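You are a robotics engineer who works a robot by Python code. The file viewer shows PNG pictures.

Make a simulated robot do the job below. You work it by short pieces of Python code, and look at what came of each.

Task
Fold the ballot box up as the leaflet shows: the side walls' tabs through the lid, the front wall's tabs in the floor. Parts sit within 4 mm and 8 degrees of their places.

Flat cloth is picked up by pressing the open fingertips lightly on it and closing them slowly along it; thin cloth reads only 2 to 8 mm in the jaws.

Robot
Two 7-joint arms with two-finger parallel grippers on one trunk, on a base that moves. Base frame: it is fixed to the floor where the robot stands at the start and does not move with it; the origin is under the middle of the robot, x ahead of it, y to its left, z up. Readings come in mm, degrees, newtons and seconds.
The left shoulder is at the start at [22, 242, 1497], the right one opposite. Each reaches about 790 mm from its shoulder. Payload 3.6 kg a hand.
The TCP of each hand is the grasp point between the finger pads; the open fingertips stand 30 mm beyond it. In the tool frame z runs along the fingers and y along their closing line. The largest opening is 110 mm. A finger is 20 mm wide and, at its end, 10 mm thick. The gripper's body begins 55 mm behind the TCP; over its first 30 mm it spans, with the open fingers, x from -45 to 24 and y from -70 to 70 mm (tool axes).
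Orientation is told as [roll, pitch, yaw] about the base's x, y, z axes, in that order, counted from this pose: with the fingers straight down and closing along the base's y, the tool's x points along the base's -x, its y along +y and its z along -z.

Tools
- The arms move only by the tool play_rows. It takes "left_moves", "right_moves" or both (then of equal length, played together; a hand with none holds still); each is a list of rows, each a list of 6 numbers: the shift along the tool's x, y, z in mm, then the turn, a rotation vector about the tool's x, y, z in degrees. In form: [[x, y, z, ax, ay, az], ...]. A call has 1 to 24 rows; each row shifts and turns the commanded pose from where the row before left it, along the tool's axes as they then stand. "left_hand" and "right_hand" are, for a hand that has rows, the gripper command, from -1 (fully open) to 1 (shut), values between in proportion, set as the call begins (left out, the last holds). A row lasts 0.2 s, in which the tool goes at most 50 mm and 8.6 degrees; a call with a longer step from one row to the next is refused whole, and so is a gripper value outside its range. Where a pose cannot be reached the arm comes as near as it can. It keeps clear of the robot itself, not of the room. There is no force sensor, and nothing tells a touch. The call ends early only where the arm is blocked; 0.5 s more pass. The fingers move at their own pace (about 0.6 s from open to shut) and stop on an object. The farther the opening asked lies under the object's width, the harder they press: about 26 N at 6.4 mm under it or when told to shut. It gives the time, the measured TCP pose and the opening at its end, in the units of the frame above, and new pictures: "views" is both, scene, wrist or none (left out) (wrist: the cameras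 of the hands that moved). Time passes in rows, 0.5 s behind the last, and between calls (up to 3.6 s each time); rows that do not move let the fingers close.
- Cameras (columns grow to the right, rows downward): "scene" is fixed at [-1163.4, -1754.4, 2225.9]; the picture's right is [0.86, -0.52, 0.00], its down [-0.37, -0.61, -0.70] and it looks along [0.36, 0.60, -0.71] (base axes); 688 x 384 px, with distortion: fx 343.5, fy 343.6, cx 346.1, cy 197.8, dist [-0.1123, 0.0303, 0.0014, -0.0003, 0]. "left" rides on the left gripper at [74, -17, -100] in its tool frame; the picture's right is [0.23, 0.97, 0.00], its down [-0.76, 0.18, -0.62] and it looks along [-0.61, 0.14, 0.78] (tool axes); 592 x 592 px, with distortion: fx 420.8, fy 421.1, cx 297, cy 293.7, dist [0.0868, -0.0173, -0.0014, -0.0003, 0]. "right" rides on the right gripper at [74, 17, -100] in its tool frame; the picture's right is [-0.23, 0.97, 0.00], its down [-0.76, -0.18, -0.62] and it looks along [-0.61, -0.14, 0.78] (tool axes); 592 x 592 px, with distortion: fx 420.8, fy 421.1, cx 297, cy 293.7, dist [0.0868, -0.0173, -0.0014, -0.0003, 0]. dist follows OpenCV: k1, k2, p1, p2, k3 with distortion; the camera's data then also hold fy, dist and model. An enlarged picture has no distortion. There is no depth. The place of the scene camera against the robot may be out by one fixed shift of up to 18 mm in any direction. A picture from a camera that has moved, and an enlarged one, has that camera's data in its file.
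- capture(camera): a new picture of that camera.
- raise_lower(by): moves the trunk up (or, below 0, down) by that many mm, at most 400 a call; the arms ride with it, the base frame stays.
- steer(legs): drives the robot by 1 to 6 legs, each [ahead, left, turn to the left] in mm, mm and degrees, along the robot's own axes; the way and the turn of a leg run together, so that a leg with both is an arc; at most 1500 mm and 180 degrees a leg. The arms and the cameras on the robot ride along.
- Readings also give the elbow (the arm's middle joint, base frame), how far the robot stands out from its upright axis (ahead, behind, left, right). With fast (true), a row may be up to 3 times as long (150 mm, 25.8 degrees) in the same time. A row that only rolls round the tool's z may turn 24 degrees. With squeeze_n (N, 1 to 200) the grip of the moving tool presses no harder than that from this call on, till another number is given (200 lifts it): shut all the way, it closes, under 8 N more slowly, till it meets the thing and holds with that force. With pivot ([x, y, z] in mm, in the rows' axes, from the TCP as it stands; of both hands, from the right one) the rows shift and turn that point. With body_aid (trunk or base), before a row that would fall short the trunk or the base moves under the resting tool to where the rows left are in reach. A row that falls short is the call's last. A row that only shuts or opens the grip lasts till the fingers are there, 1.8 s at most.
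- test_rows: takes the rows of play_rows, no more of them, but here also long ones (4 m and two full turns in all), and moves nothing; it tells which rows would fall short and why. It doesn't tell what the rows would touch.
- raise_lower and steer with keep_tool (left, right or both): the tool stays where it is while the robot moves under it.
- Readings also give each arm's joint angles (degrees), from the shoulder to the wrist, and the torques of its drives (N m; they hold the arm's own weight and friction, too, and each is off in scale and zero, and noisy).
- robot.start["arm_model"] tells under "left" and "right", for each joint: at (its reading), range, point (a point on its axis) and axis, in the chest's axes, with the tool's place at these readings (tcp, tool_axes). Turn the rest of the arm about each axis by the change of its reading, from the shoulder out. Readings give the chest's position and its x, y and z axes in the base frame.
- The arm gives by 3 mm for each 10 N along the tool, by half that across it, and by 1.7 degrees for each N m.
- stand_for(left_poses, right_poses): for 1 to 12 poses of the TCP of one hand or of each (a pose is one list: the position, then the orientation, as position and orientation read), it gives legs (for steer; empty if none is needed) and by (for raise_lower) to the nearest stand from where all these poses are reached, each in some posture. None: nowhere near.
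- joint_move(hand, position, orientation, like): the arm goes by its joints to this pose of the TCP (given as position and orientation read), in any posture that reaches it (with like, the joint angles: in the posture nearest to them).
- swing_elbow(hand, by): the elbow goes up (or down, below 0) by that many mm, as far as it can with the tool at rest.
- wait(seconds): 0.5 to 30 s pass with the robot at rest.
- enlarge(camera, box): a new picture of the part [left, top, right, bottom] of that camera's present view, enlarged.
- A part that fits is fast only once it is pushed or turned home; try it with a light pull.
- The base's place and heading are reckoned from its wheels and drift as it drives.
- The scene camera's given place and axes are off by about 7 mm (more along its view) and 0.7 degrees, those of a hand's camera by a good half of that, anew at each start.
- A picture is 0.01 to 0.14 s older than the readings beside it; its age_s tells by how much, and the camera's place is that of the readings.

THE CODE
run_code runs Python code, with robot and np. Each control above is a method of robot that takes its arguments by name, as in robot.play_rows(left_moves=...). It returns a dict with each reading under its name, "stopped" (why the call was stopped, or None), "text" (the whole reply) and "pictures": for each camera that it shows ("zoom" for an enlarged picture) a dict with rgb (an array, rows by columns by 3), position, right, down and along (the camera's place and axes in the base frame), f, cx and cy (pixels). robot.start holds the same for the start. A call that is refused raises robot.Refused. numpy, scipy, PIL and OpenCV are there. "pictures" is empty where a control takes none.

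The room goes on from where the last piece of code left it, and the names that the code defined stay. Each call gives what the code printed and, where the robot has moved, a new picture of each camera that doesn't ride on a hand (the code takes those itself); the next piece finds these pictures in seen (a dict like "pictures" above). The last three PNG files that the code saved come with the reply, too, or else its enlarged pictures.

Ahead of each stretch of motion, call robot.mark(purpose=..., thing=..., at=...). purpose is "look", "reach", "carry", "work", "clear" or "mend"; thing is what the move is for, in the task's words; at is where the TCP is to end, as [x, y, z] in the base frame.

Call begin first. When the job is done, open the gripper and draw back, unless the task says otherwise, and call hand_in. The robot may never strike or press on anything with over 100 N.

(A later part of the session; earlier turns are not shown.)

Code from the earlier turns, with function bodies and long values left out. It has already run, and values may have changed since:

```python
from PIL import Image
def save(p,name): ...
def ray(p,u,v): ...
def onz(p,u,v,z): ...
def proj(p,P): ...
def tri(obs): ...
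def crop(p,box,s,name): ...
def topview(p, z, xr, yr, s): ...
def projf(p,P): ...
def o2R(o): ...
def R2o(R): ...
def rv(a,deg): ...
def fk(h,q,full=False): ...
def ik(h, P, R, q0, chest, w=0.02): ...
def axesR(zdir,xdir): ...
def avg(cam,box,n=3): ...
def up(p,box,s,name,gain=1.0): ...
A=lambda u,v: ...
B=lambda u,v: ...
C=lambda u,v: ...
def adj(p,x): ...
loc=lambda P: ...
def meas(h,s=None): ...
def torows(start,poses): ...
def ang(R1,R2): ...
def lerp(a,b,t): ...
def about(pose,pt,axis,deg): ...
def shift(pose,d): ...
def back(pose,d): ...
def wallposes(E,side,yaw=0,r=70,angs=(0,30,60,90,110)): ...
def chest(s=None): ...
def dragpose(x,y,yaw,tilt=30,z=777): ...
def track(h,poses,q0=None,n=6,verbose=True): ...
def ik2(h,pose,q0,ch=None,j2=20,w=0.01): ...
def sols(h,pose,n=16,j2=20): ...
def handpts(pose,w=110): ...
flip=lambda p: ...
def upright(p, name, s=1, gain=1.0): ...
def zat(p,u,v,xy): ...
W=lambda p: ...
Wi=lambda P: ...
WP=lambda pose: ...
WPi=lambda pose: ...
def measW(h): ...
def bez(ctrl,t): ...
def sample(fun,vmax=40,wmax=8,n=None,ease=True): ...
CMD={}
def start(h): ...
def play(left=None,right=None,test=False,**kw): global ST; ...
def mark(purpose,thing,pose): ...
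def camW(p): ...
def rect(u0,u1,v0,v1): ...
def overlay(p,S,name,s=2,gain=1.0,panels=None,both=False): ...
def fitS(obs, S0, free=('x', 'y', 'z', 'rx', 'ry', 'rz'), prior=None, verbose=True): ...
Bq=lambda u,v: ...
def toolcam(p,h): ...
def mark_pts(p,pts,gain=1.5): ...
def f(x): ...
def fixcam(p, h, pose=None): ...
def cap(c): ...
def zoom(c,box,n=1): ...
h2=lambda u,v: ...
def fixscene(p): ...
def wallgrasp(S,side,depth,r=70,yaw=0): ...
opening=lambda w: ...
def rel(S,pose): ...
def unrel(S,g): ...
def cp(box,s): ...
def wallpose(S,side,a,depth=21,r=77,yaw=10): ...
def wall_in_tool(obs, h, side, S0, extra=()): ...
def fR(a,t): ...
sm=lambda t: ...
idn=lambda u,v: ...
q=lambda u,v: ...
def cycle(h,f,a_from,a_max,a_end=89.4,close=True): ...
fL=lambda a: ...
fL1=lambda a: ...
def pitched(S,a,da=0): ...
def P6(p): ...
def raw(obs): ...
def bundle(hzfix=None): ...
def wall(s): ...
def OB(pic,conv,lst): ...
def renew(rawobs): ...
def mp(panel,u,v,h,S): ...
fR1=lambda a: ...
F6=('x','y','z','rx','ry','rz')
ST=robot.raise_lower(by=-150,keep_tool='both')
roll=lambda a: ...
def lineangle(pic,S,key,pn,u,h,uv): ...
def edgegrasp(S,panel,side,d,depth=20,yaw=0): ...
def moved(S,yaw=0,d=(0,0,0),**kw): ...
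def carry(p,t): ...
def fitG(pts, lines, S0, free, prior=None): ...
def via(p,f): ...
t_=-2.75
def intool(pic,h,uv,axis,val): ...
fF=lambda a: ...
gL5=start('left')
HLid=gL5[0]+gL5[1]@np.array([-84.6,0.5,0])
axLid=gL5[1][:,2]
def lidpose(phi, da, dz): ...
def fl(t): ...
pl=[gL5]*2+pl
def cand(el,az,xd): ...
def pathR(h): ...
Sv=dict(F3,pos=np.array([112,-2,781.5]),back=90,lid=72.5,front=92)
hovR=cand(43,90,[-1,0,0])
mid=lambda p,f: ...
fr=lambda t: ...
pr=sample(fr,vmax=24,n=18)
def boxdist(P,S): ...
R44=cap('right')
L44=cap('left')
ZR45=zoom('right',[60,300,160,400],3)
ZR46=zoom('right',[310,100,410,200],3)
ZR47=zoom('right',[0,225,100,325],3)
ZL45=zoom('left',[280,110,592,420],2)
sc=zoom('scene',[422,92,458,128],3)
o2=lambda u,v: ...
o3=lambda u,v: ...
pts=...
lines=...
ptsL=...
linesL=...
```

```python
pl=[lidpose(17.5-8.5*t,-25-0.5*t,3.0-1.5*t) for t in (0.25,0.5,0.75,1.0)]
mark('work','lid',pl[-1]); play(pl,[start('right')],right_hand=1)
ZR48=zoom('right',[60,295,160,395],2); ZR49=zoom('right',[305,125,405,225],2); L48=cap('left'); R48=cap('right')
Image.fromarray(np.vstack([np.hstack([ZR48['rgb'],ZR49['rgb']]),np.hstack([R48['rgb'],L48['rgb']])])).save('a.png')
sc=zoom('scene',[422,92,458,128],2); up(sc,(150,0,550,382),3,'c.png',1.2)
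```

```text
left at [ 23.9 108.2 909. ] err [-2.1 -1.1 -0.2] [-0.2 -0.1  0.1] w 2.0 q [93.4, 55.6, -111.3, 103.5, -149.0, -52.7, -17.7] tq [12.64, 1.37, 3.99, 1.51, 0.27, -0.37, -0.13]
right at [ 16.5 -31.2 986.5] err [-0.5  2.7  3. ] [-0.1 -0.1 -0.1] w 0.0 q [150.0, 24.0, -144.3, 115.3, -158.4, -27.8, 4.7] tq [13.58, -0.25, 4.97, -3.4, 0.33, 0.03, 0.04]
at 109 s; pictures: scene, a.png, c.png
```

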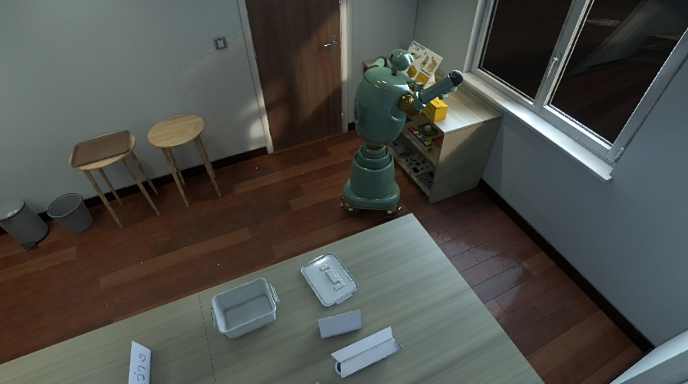

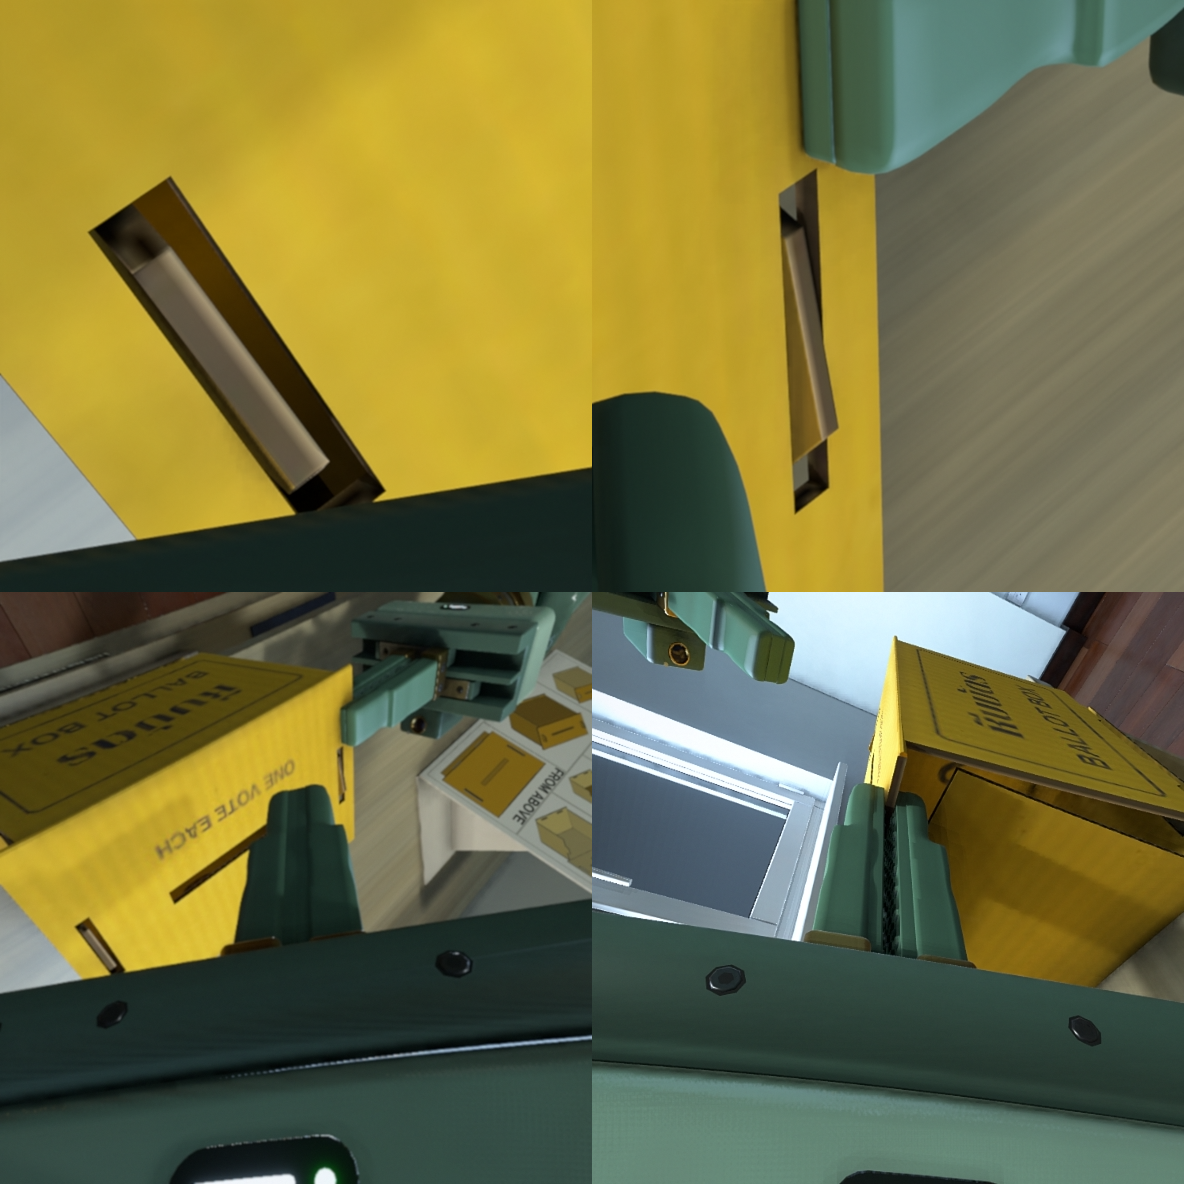

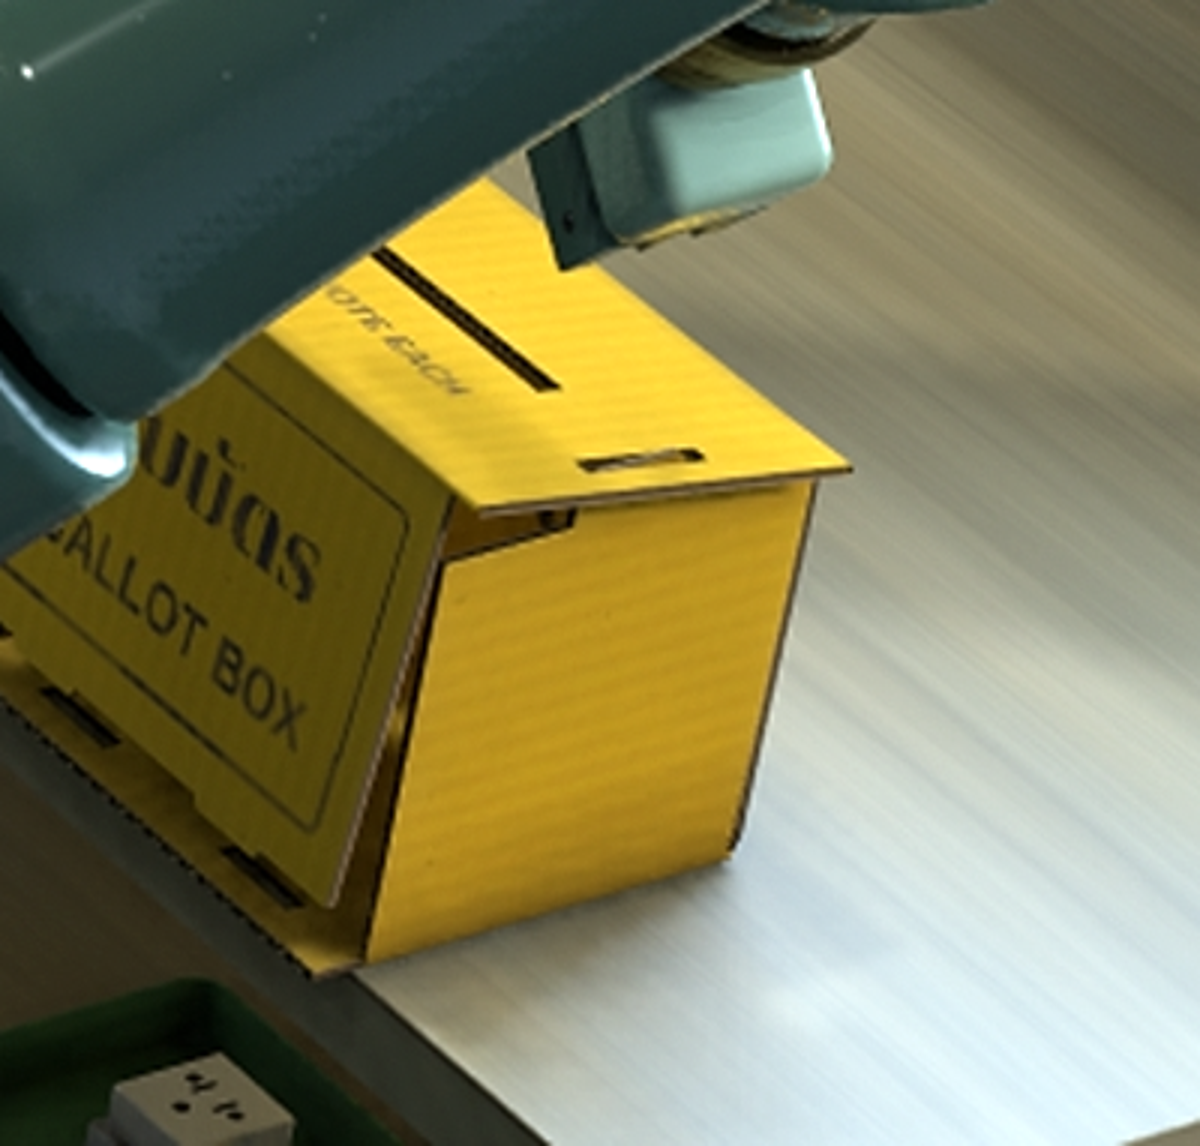

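```python
print(Sv)
print(CMD)
print(measW('left'), measW('right'))
cap('left'); cap('right'); cap('scene')
```

```text
{'pos': array([112. ,  -2. , 781.5]), 'R': array([[1., 0., 0.],
       [0., 1., 0.],
       [0., 0., 1.]]), 'L': 90.1, 'Rr': 90, 'back': 90, 'lid': 72.5, 'front': 92}
{'left': (array([ 26. , 109.3, 909.2]), array([[-1. , -0.2, -0. ],
       [ 0. , -0. , -1. ],
       [ 0.2, -1. , -0. ]])), 'right': (array([ 17. , -33.9, 983.5]), array([[-1. ,  0. ,  0. ],
       [ 0. ,  0.7,  0.7],
       [-0. ,  0.7, -0.7]]))}
(array([ 23.9, 108.2, 909. ]), array([[-1. , -0.2,  0. ],
       [-0. , -0. , -1. ],
       [ 0.2, -1. ,  0. ]])) (array([ 16.5, -31.2, 986.5]), array([[-1. , -0. ,  0. ],
       [ 0. ,  0.7,  0.7],
       [-0. ,  0.7, -0.7]]))
at 109 s; pictures: none, as the robot has not moved
```

```python
pl=cap('left'); pr=cap('right')
Image.fromarray(pl['rgb']).resize((1184,1184),Image.BICUBIC).save('l.png')
Image.fromarray(pr['rgb']).resize((1184,1184),Image.BICUBIC).save('r.png')
sc=zoom('scene',[422,92,458,128],2)
print(sc['rgb'].shape)
up(sc,(150,0,550,382),3,'s.png')
print(HLid,axLid,gL5,hovR)
```

```text
(382, 688, 3)
[135.  109.3 893.9] [-0. -1. -0.] (array([139.9, 109.3, 978.4]), array([[ 0.1, -1. , -0. ],
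       [ 0. ,  0. , -1. ],
       [ 1. ,  0.1, -0. ]])) (array([ 17. , -33.9, 983.5]), array([[-1. ,  0. ,  0. ],
       [ 0. ,  0.7,  0.7],
       [-0. ,  0.7, -0.7]]))
at 109 s; pictures: l.png, r.png, s.png
```

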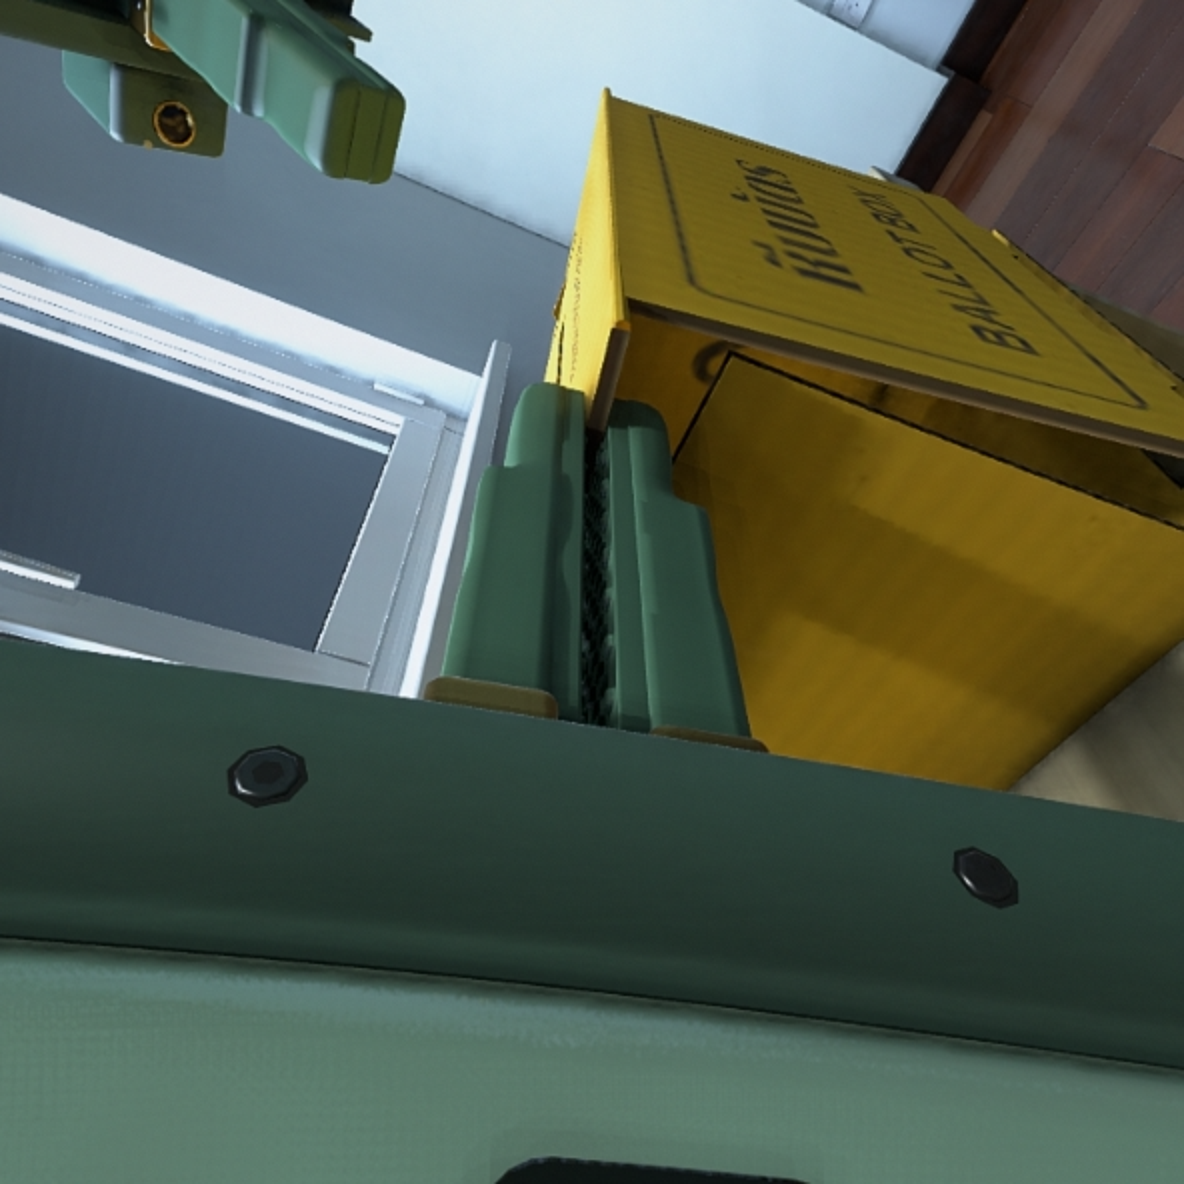

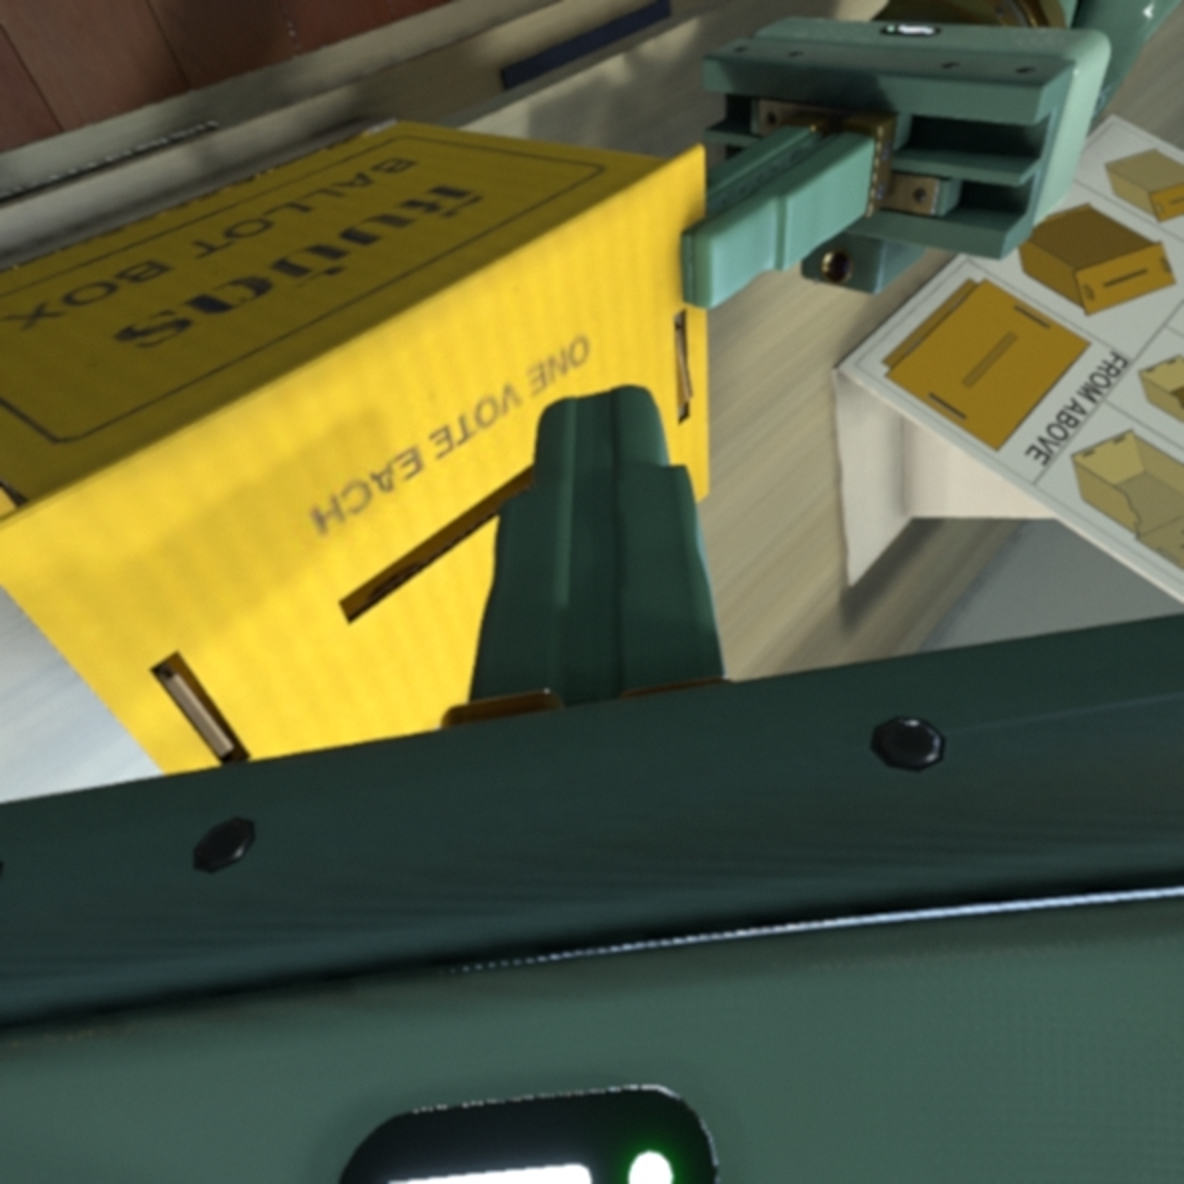

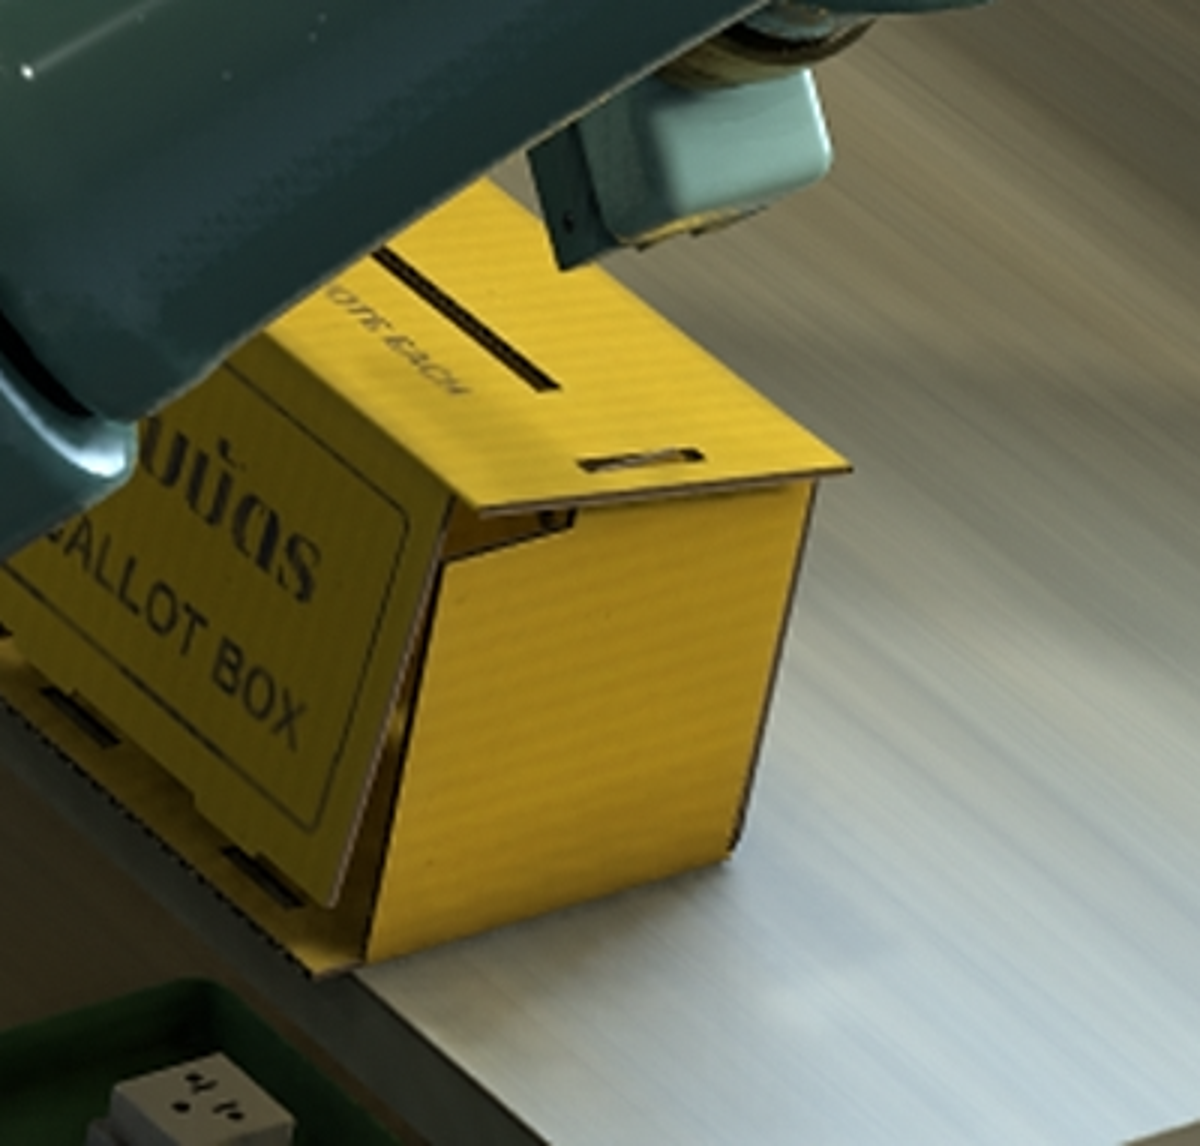

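```python
f=lambda t: lidpose(9.0-9.3*t,-25.5-0.3*t,1.5-1.0*t)
ps=sample(f,n=5)
mark('work','lid of the ballot box',ps[-1])
play(ps)
pl=cap('left'); pr=cap('right')
Image.fromarray(pl['rgb']).resize((1184,1184),Image.BICUBIC).save('l.png')
Image.fromarray(pr['rgb']).resize((1184,1184),Image.BICUBIC).save('r.png')
sc=zoom('scene',[422,92,458,128],2)
up(sc,(150,0,550,382),3,'s.png',1.3)
```

```text
left at [ 24.7 108.5 895.2] err [ 0.1 -0.8  0.7] [-0.4  0.  -0.2] w 2.1 q [91.8, 54.7, -111.5, 102.0, -148.3, -53.8, -28.1] tq [12.33, 1.59, 3.57, 0.91, 0.07, -0.45, -0.06]
at 110 s; pictures: scene, l.png, r.png, s.png
```

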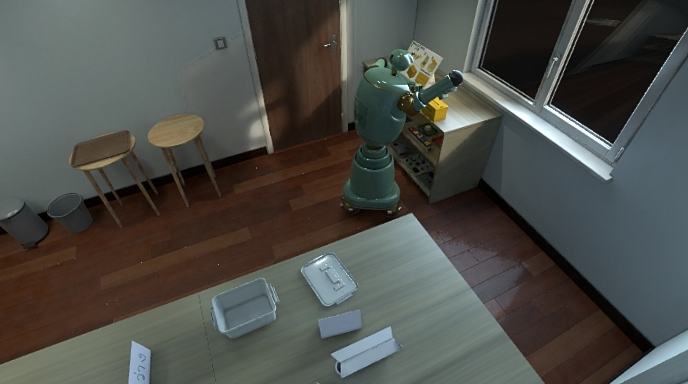

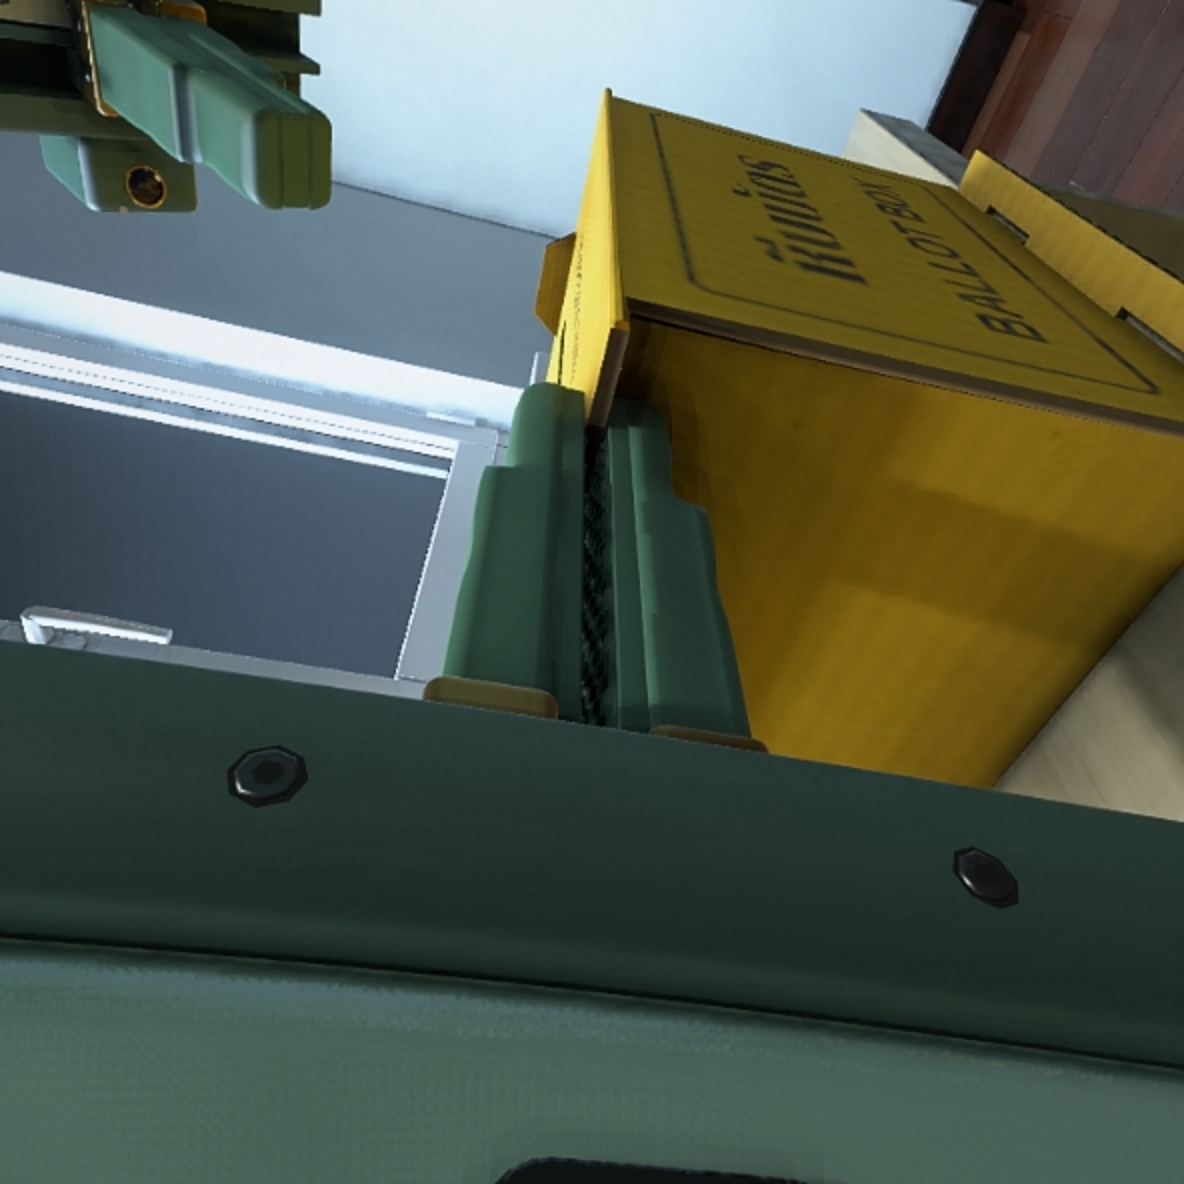

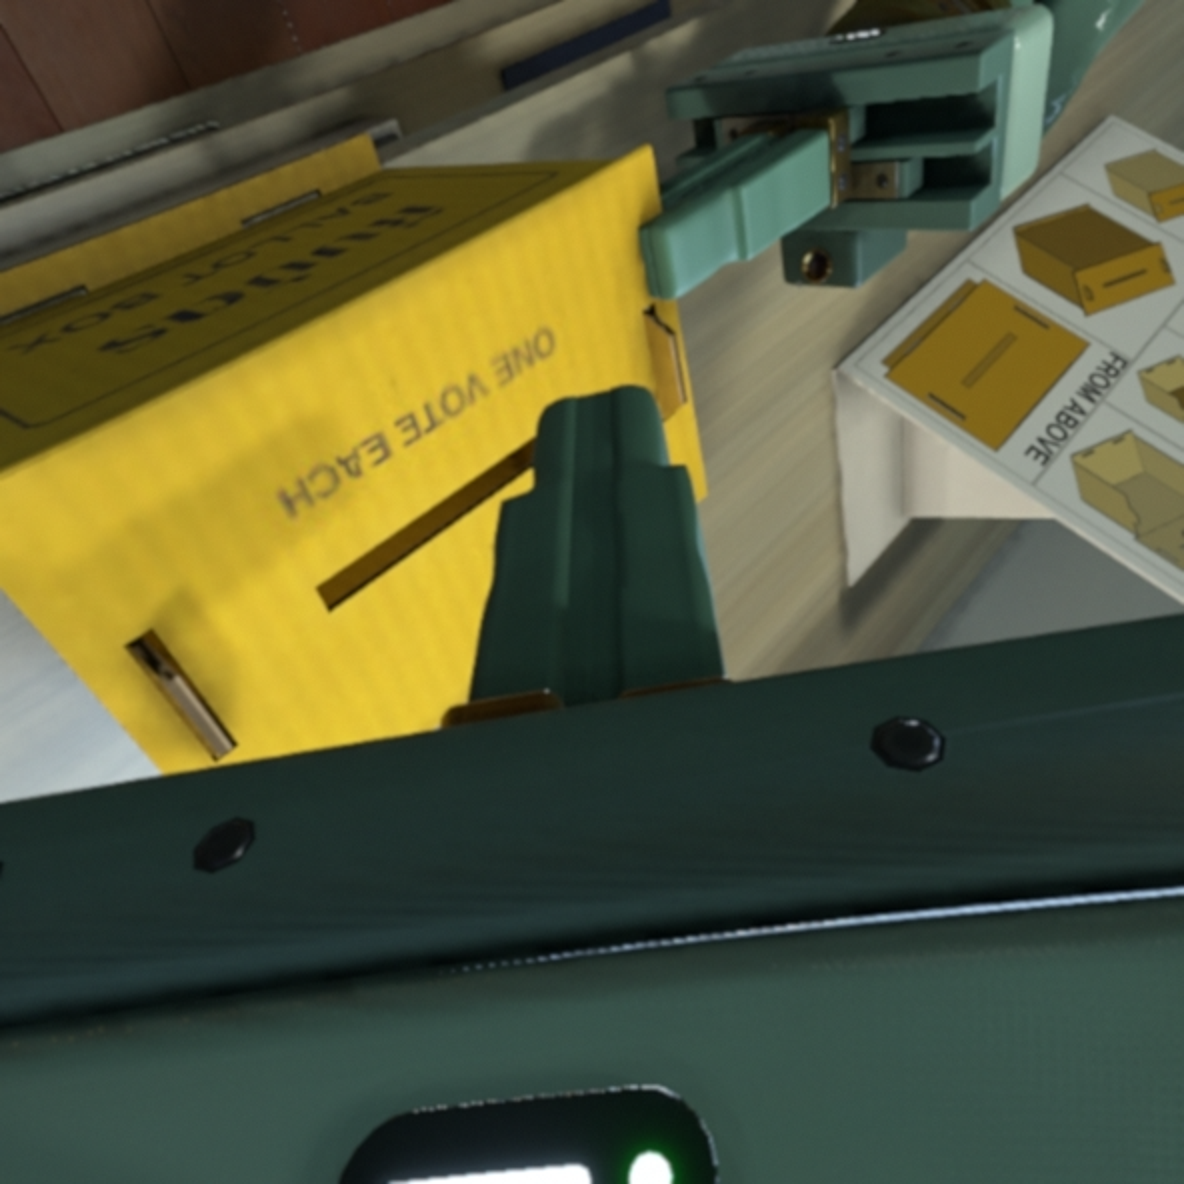

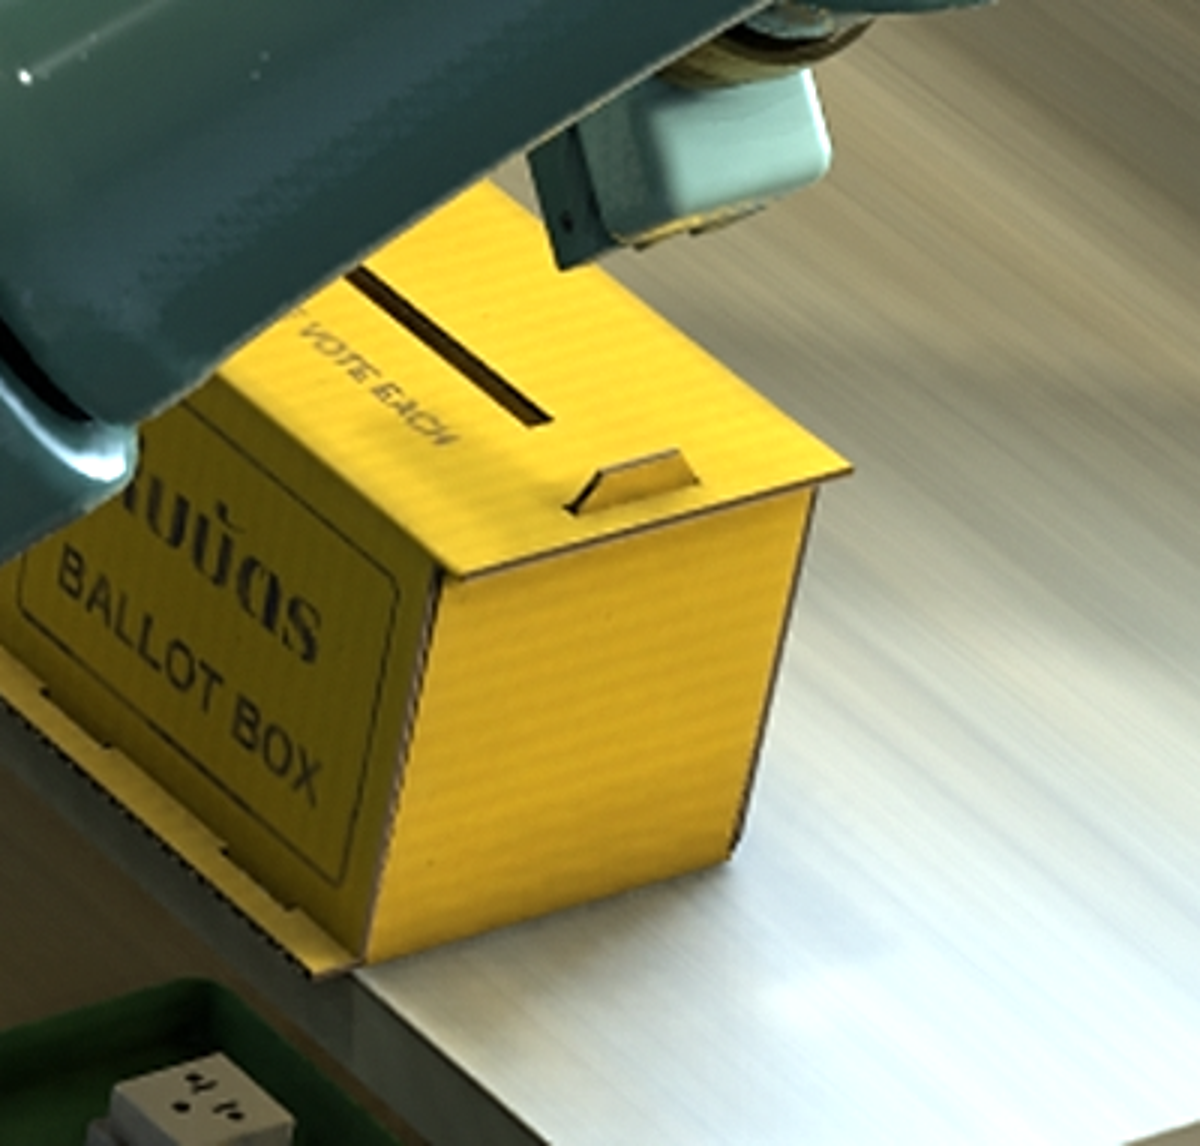

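```python
z1=zoom('left',[460,50,592,182],1); Image.fromarray(np.clip(z1['rgb']*1.6,0,255).astype(np.uint8)).resize((1184,1184),Image.BICUBIC).save('a.png')
z2=zoom('left',[255,90,355,220],1); Image.fromarray(np.clip(z2['rgb']*1.6,0,255).astype(np.uint8)).resize((1184,1184),Image.BICUBIC).save('b.png')
z3=zoom('right',[0,40,200,180],1); Image.fromarray(np.clip(z3['rgb']*1.4,0,255).astype(np.uint8)).resize((1184,1184),Image.BICUBIC).save('c.png')
print(ST['text'])
```

```text
t: 110.3
left_position: [562.6, -41.1, 895.2]
left_orientation: [-90.4, -0.3, -6.9]
left_grip_width: 2.1
left_joint angles: [91.8, 54.7, -111.5, 102.0, -148.3, -53.8, -28.1]
left_joint torques: [12.33, 1.59, 3.57, 0.91, 0.07, -0.45, -0.06]
left_elbow: [433.7, 347.4, 1038.4]
right_position: [538.3, -179.4, 986.5]
right_orientation: [46.9, -0.1, -6.8]
right_grip_width: 0.0
right_joint angles: [150.3, 24.0, -144.3, 115.4, -158.3, -27.9, 4.9]
right_joint torques: [13.05, -0.2, 5.03, -3.42, 0.3, 0.12, 0.01]
right_elbow: [356.2, -482.8, 1285.1]
left joints allow a turn about the tool's z of: [150.0, -220.0]
trunk travel left (down, up): [-210.0, 553.0]
robot x, y, heading: [75.9, -94.9, -6.5]
stands out: [531.0, 315.0, 555.0, 425.0]
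chest position: [162.2, -104.1, 1097.1]
chest axes: [[0.9639, -0.1154, -0.2402], [0.1188, 0.9929, 0.0], [0.2385, -0.0285, 0.9707]]
at 110 s; pictures: a.png, b.png, c.png
```

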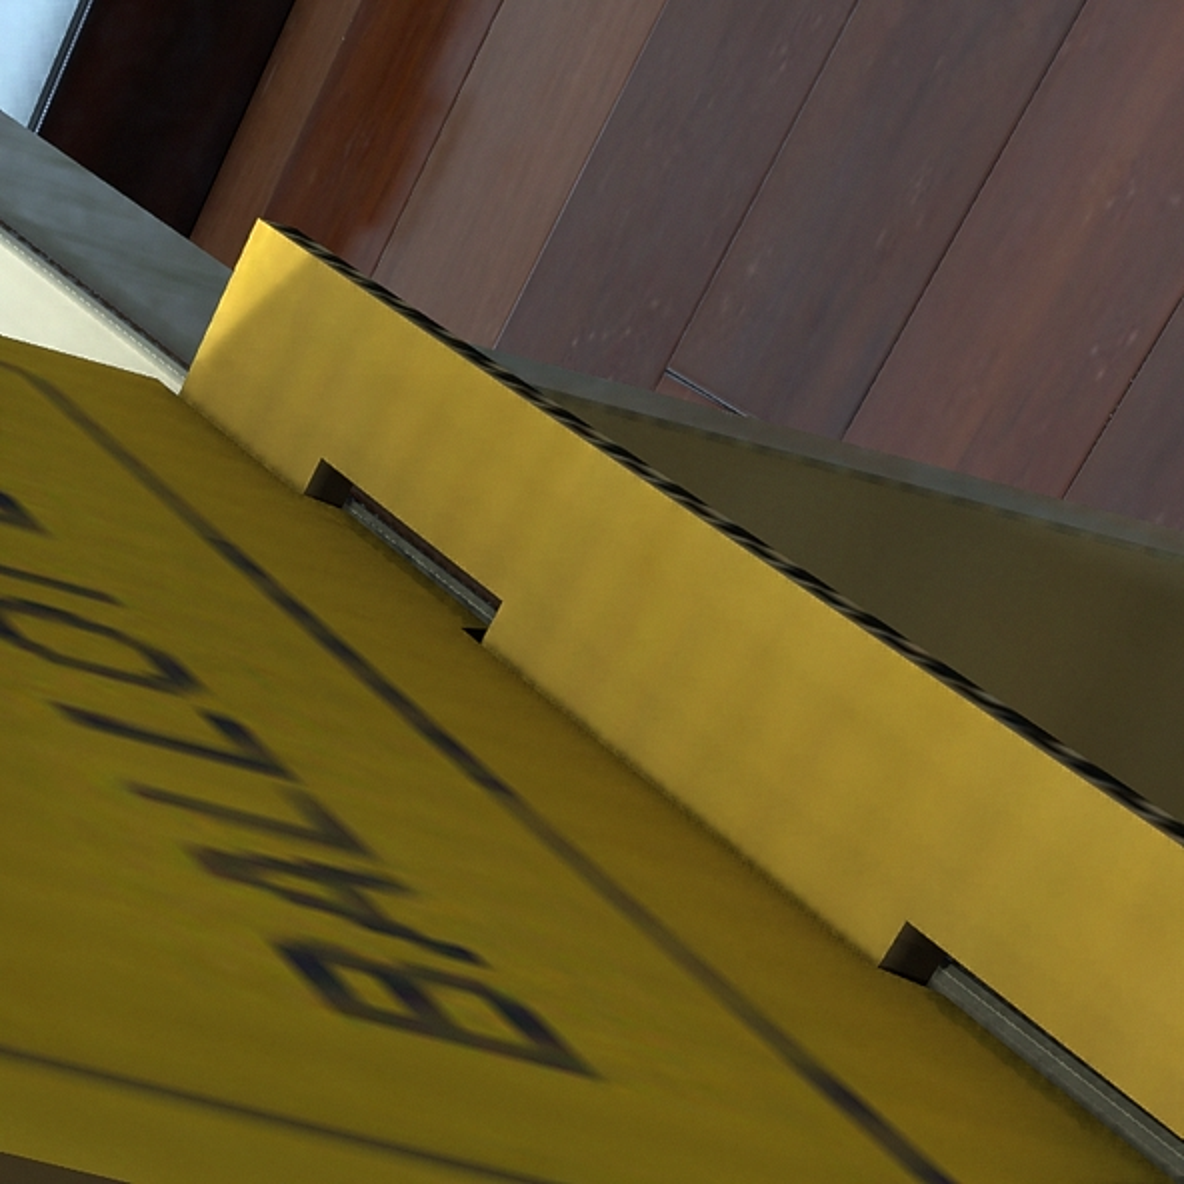

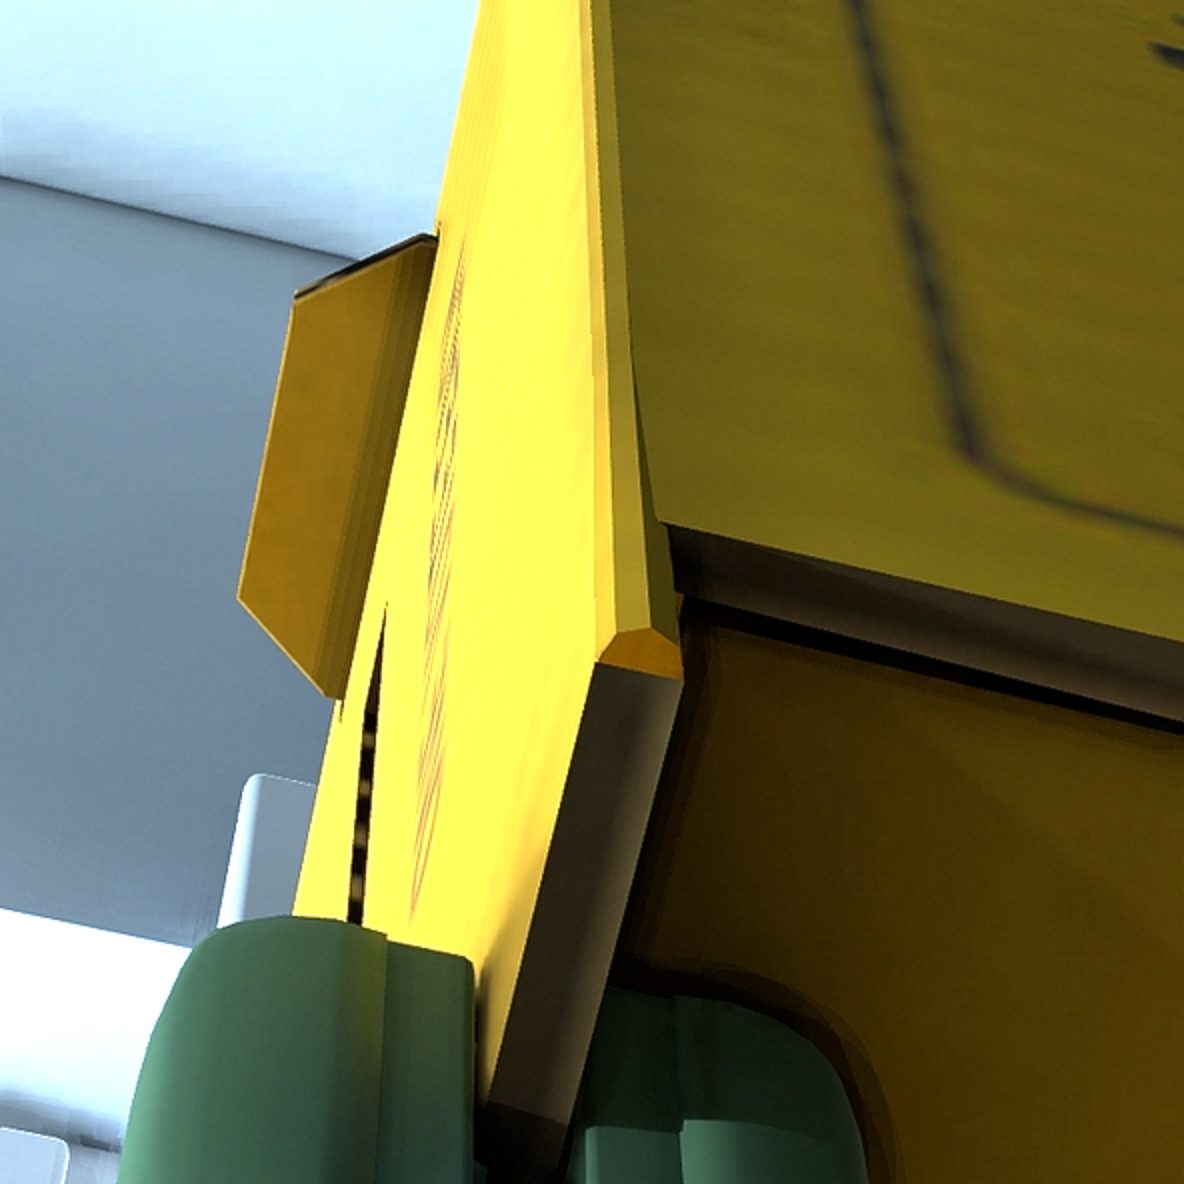

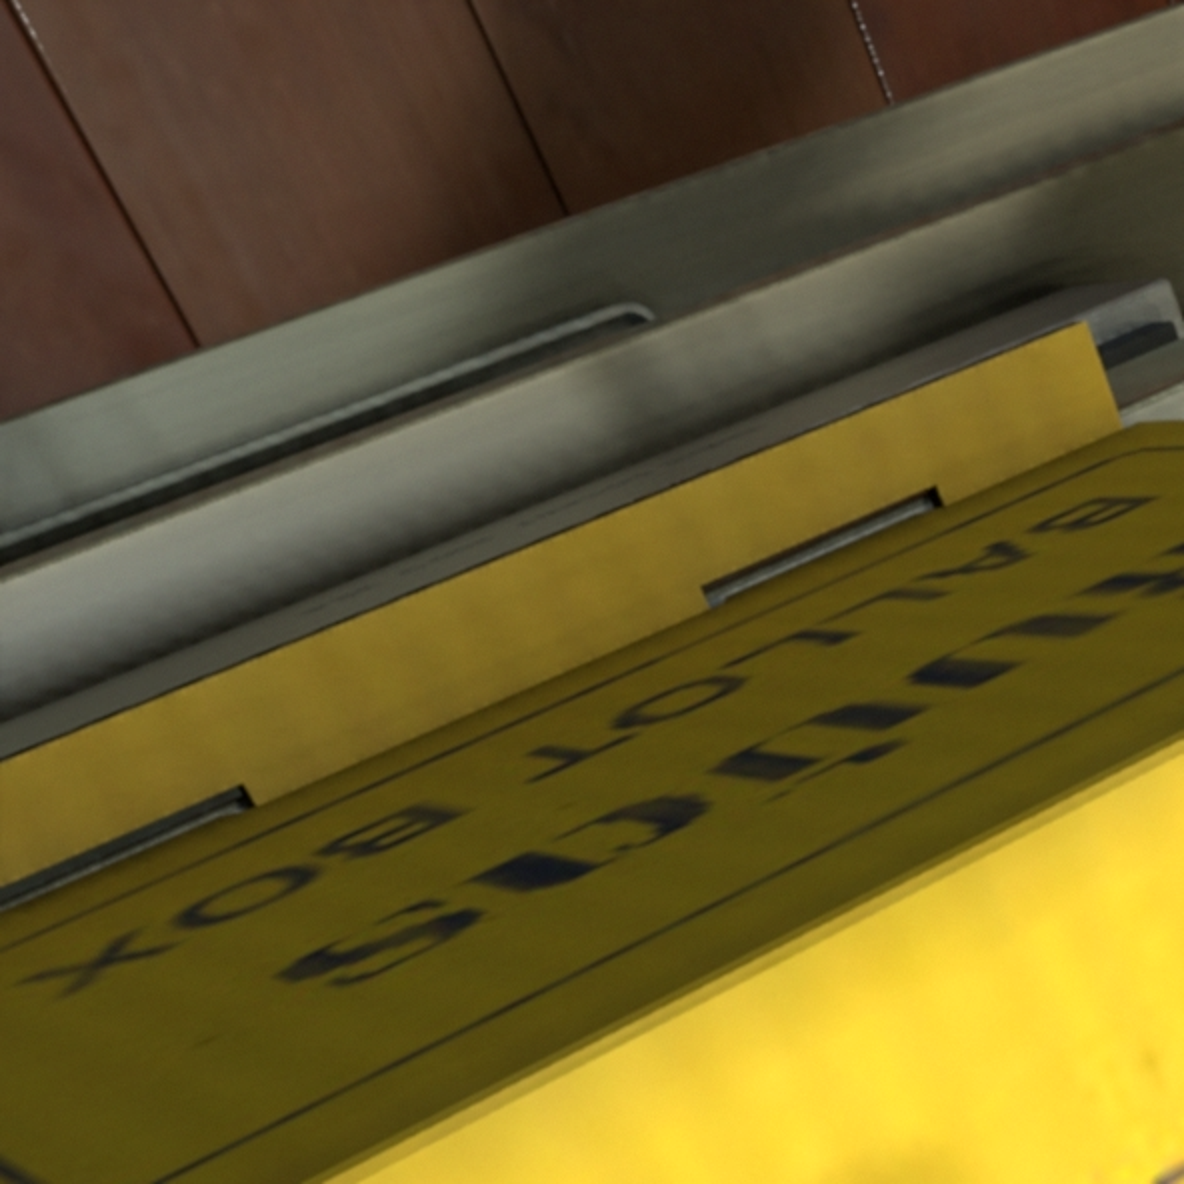

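```python
L0=start('left'); R0=start('right')
DA=35
sm=lambda t:t*t*(3-2*t)
fl=lambda t: shift(L0,[DA*t,0,0.6*np.sin(np.pi*t)])
fr=lambda t: shift(R0,[(DA-1)*sm(min(1,t*1.15)),0,-59*t])
pl_=sample(fl,n=6); pr_=sample(fr,n=6)
play(pl_,pr_,test=True)
print(pr_[-1][0], pr_[-1][0]+30*pr_[-1][1][:,2])
```

```text
every row is in reach
[ 51.  -33.9 924.5] [ 51. -12. 904.]
at 110 s; pictures: scene
```

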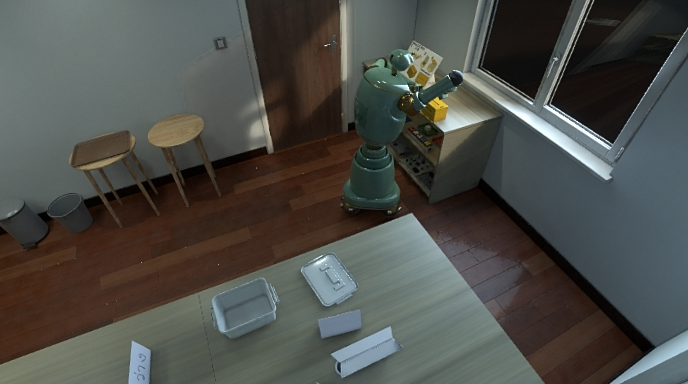

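```python
mark('carry','ballot box',pl_[-1])
play(pl_,pr_)
pl=cap('left'); pr=cap('right')
z2=zoom('left',[215,40,375,220],1); Image.fromarray(np.clip(z2['rgb']*1.3,0,255).astype(np.uint8)).resize((1184,1184),Image.BICUBIC).save('b.png')
Image.fromarray(pr['rgb']).resize((1184,1184),Image.BICUBIC).save('r.png')
sc=zoom('scene',[422,90,460,128],2)
up(sc,(150,0,550,382),3,'s.png',1.3)
```

```text
left at [ 57.8 108.2 895.3] err [-1.7 -1.1  0.8] [-0.1  0.2 -0. ] w 2.0 q [92.4, 50.5, -110.7, 93.8, -147.2, -58.2, -23.7] tq [14.14, 1.42, 4.74, 1.36, 0.5, -0.43, -0.15]
right at [ 49.8 -33.9 926.6] err [-1.2  0.   2.1] [-0.1 -0.1 -0.1] w 0.0 q [139.5, 21.2, -146.1, 107.1, -153.5, -27.7, -6.3] tq [15.48, 0.09, 5.04, -2.59, 0.28, -0.01, 0.01]
at 112 s; pictures: scene, b.png, r.png, s.png
```

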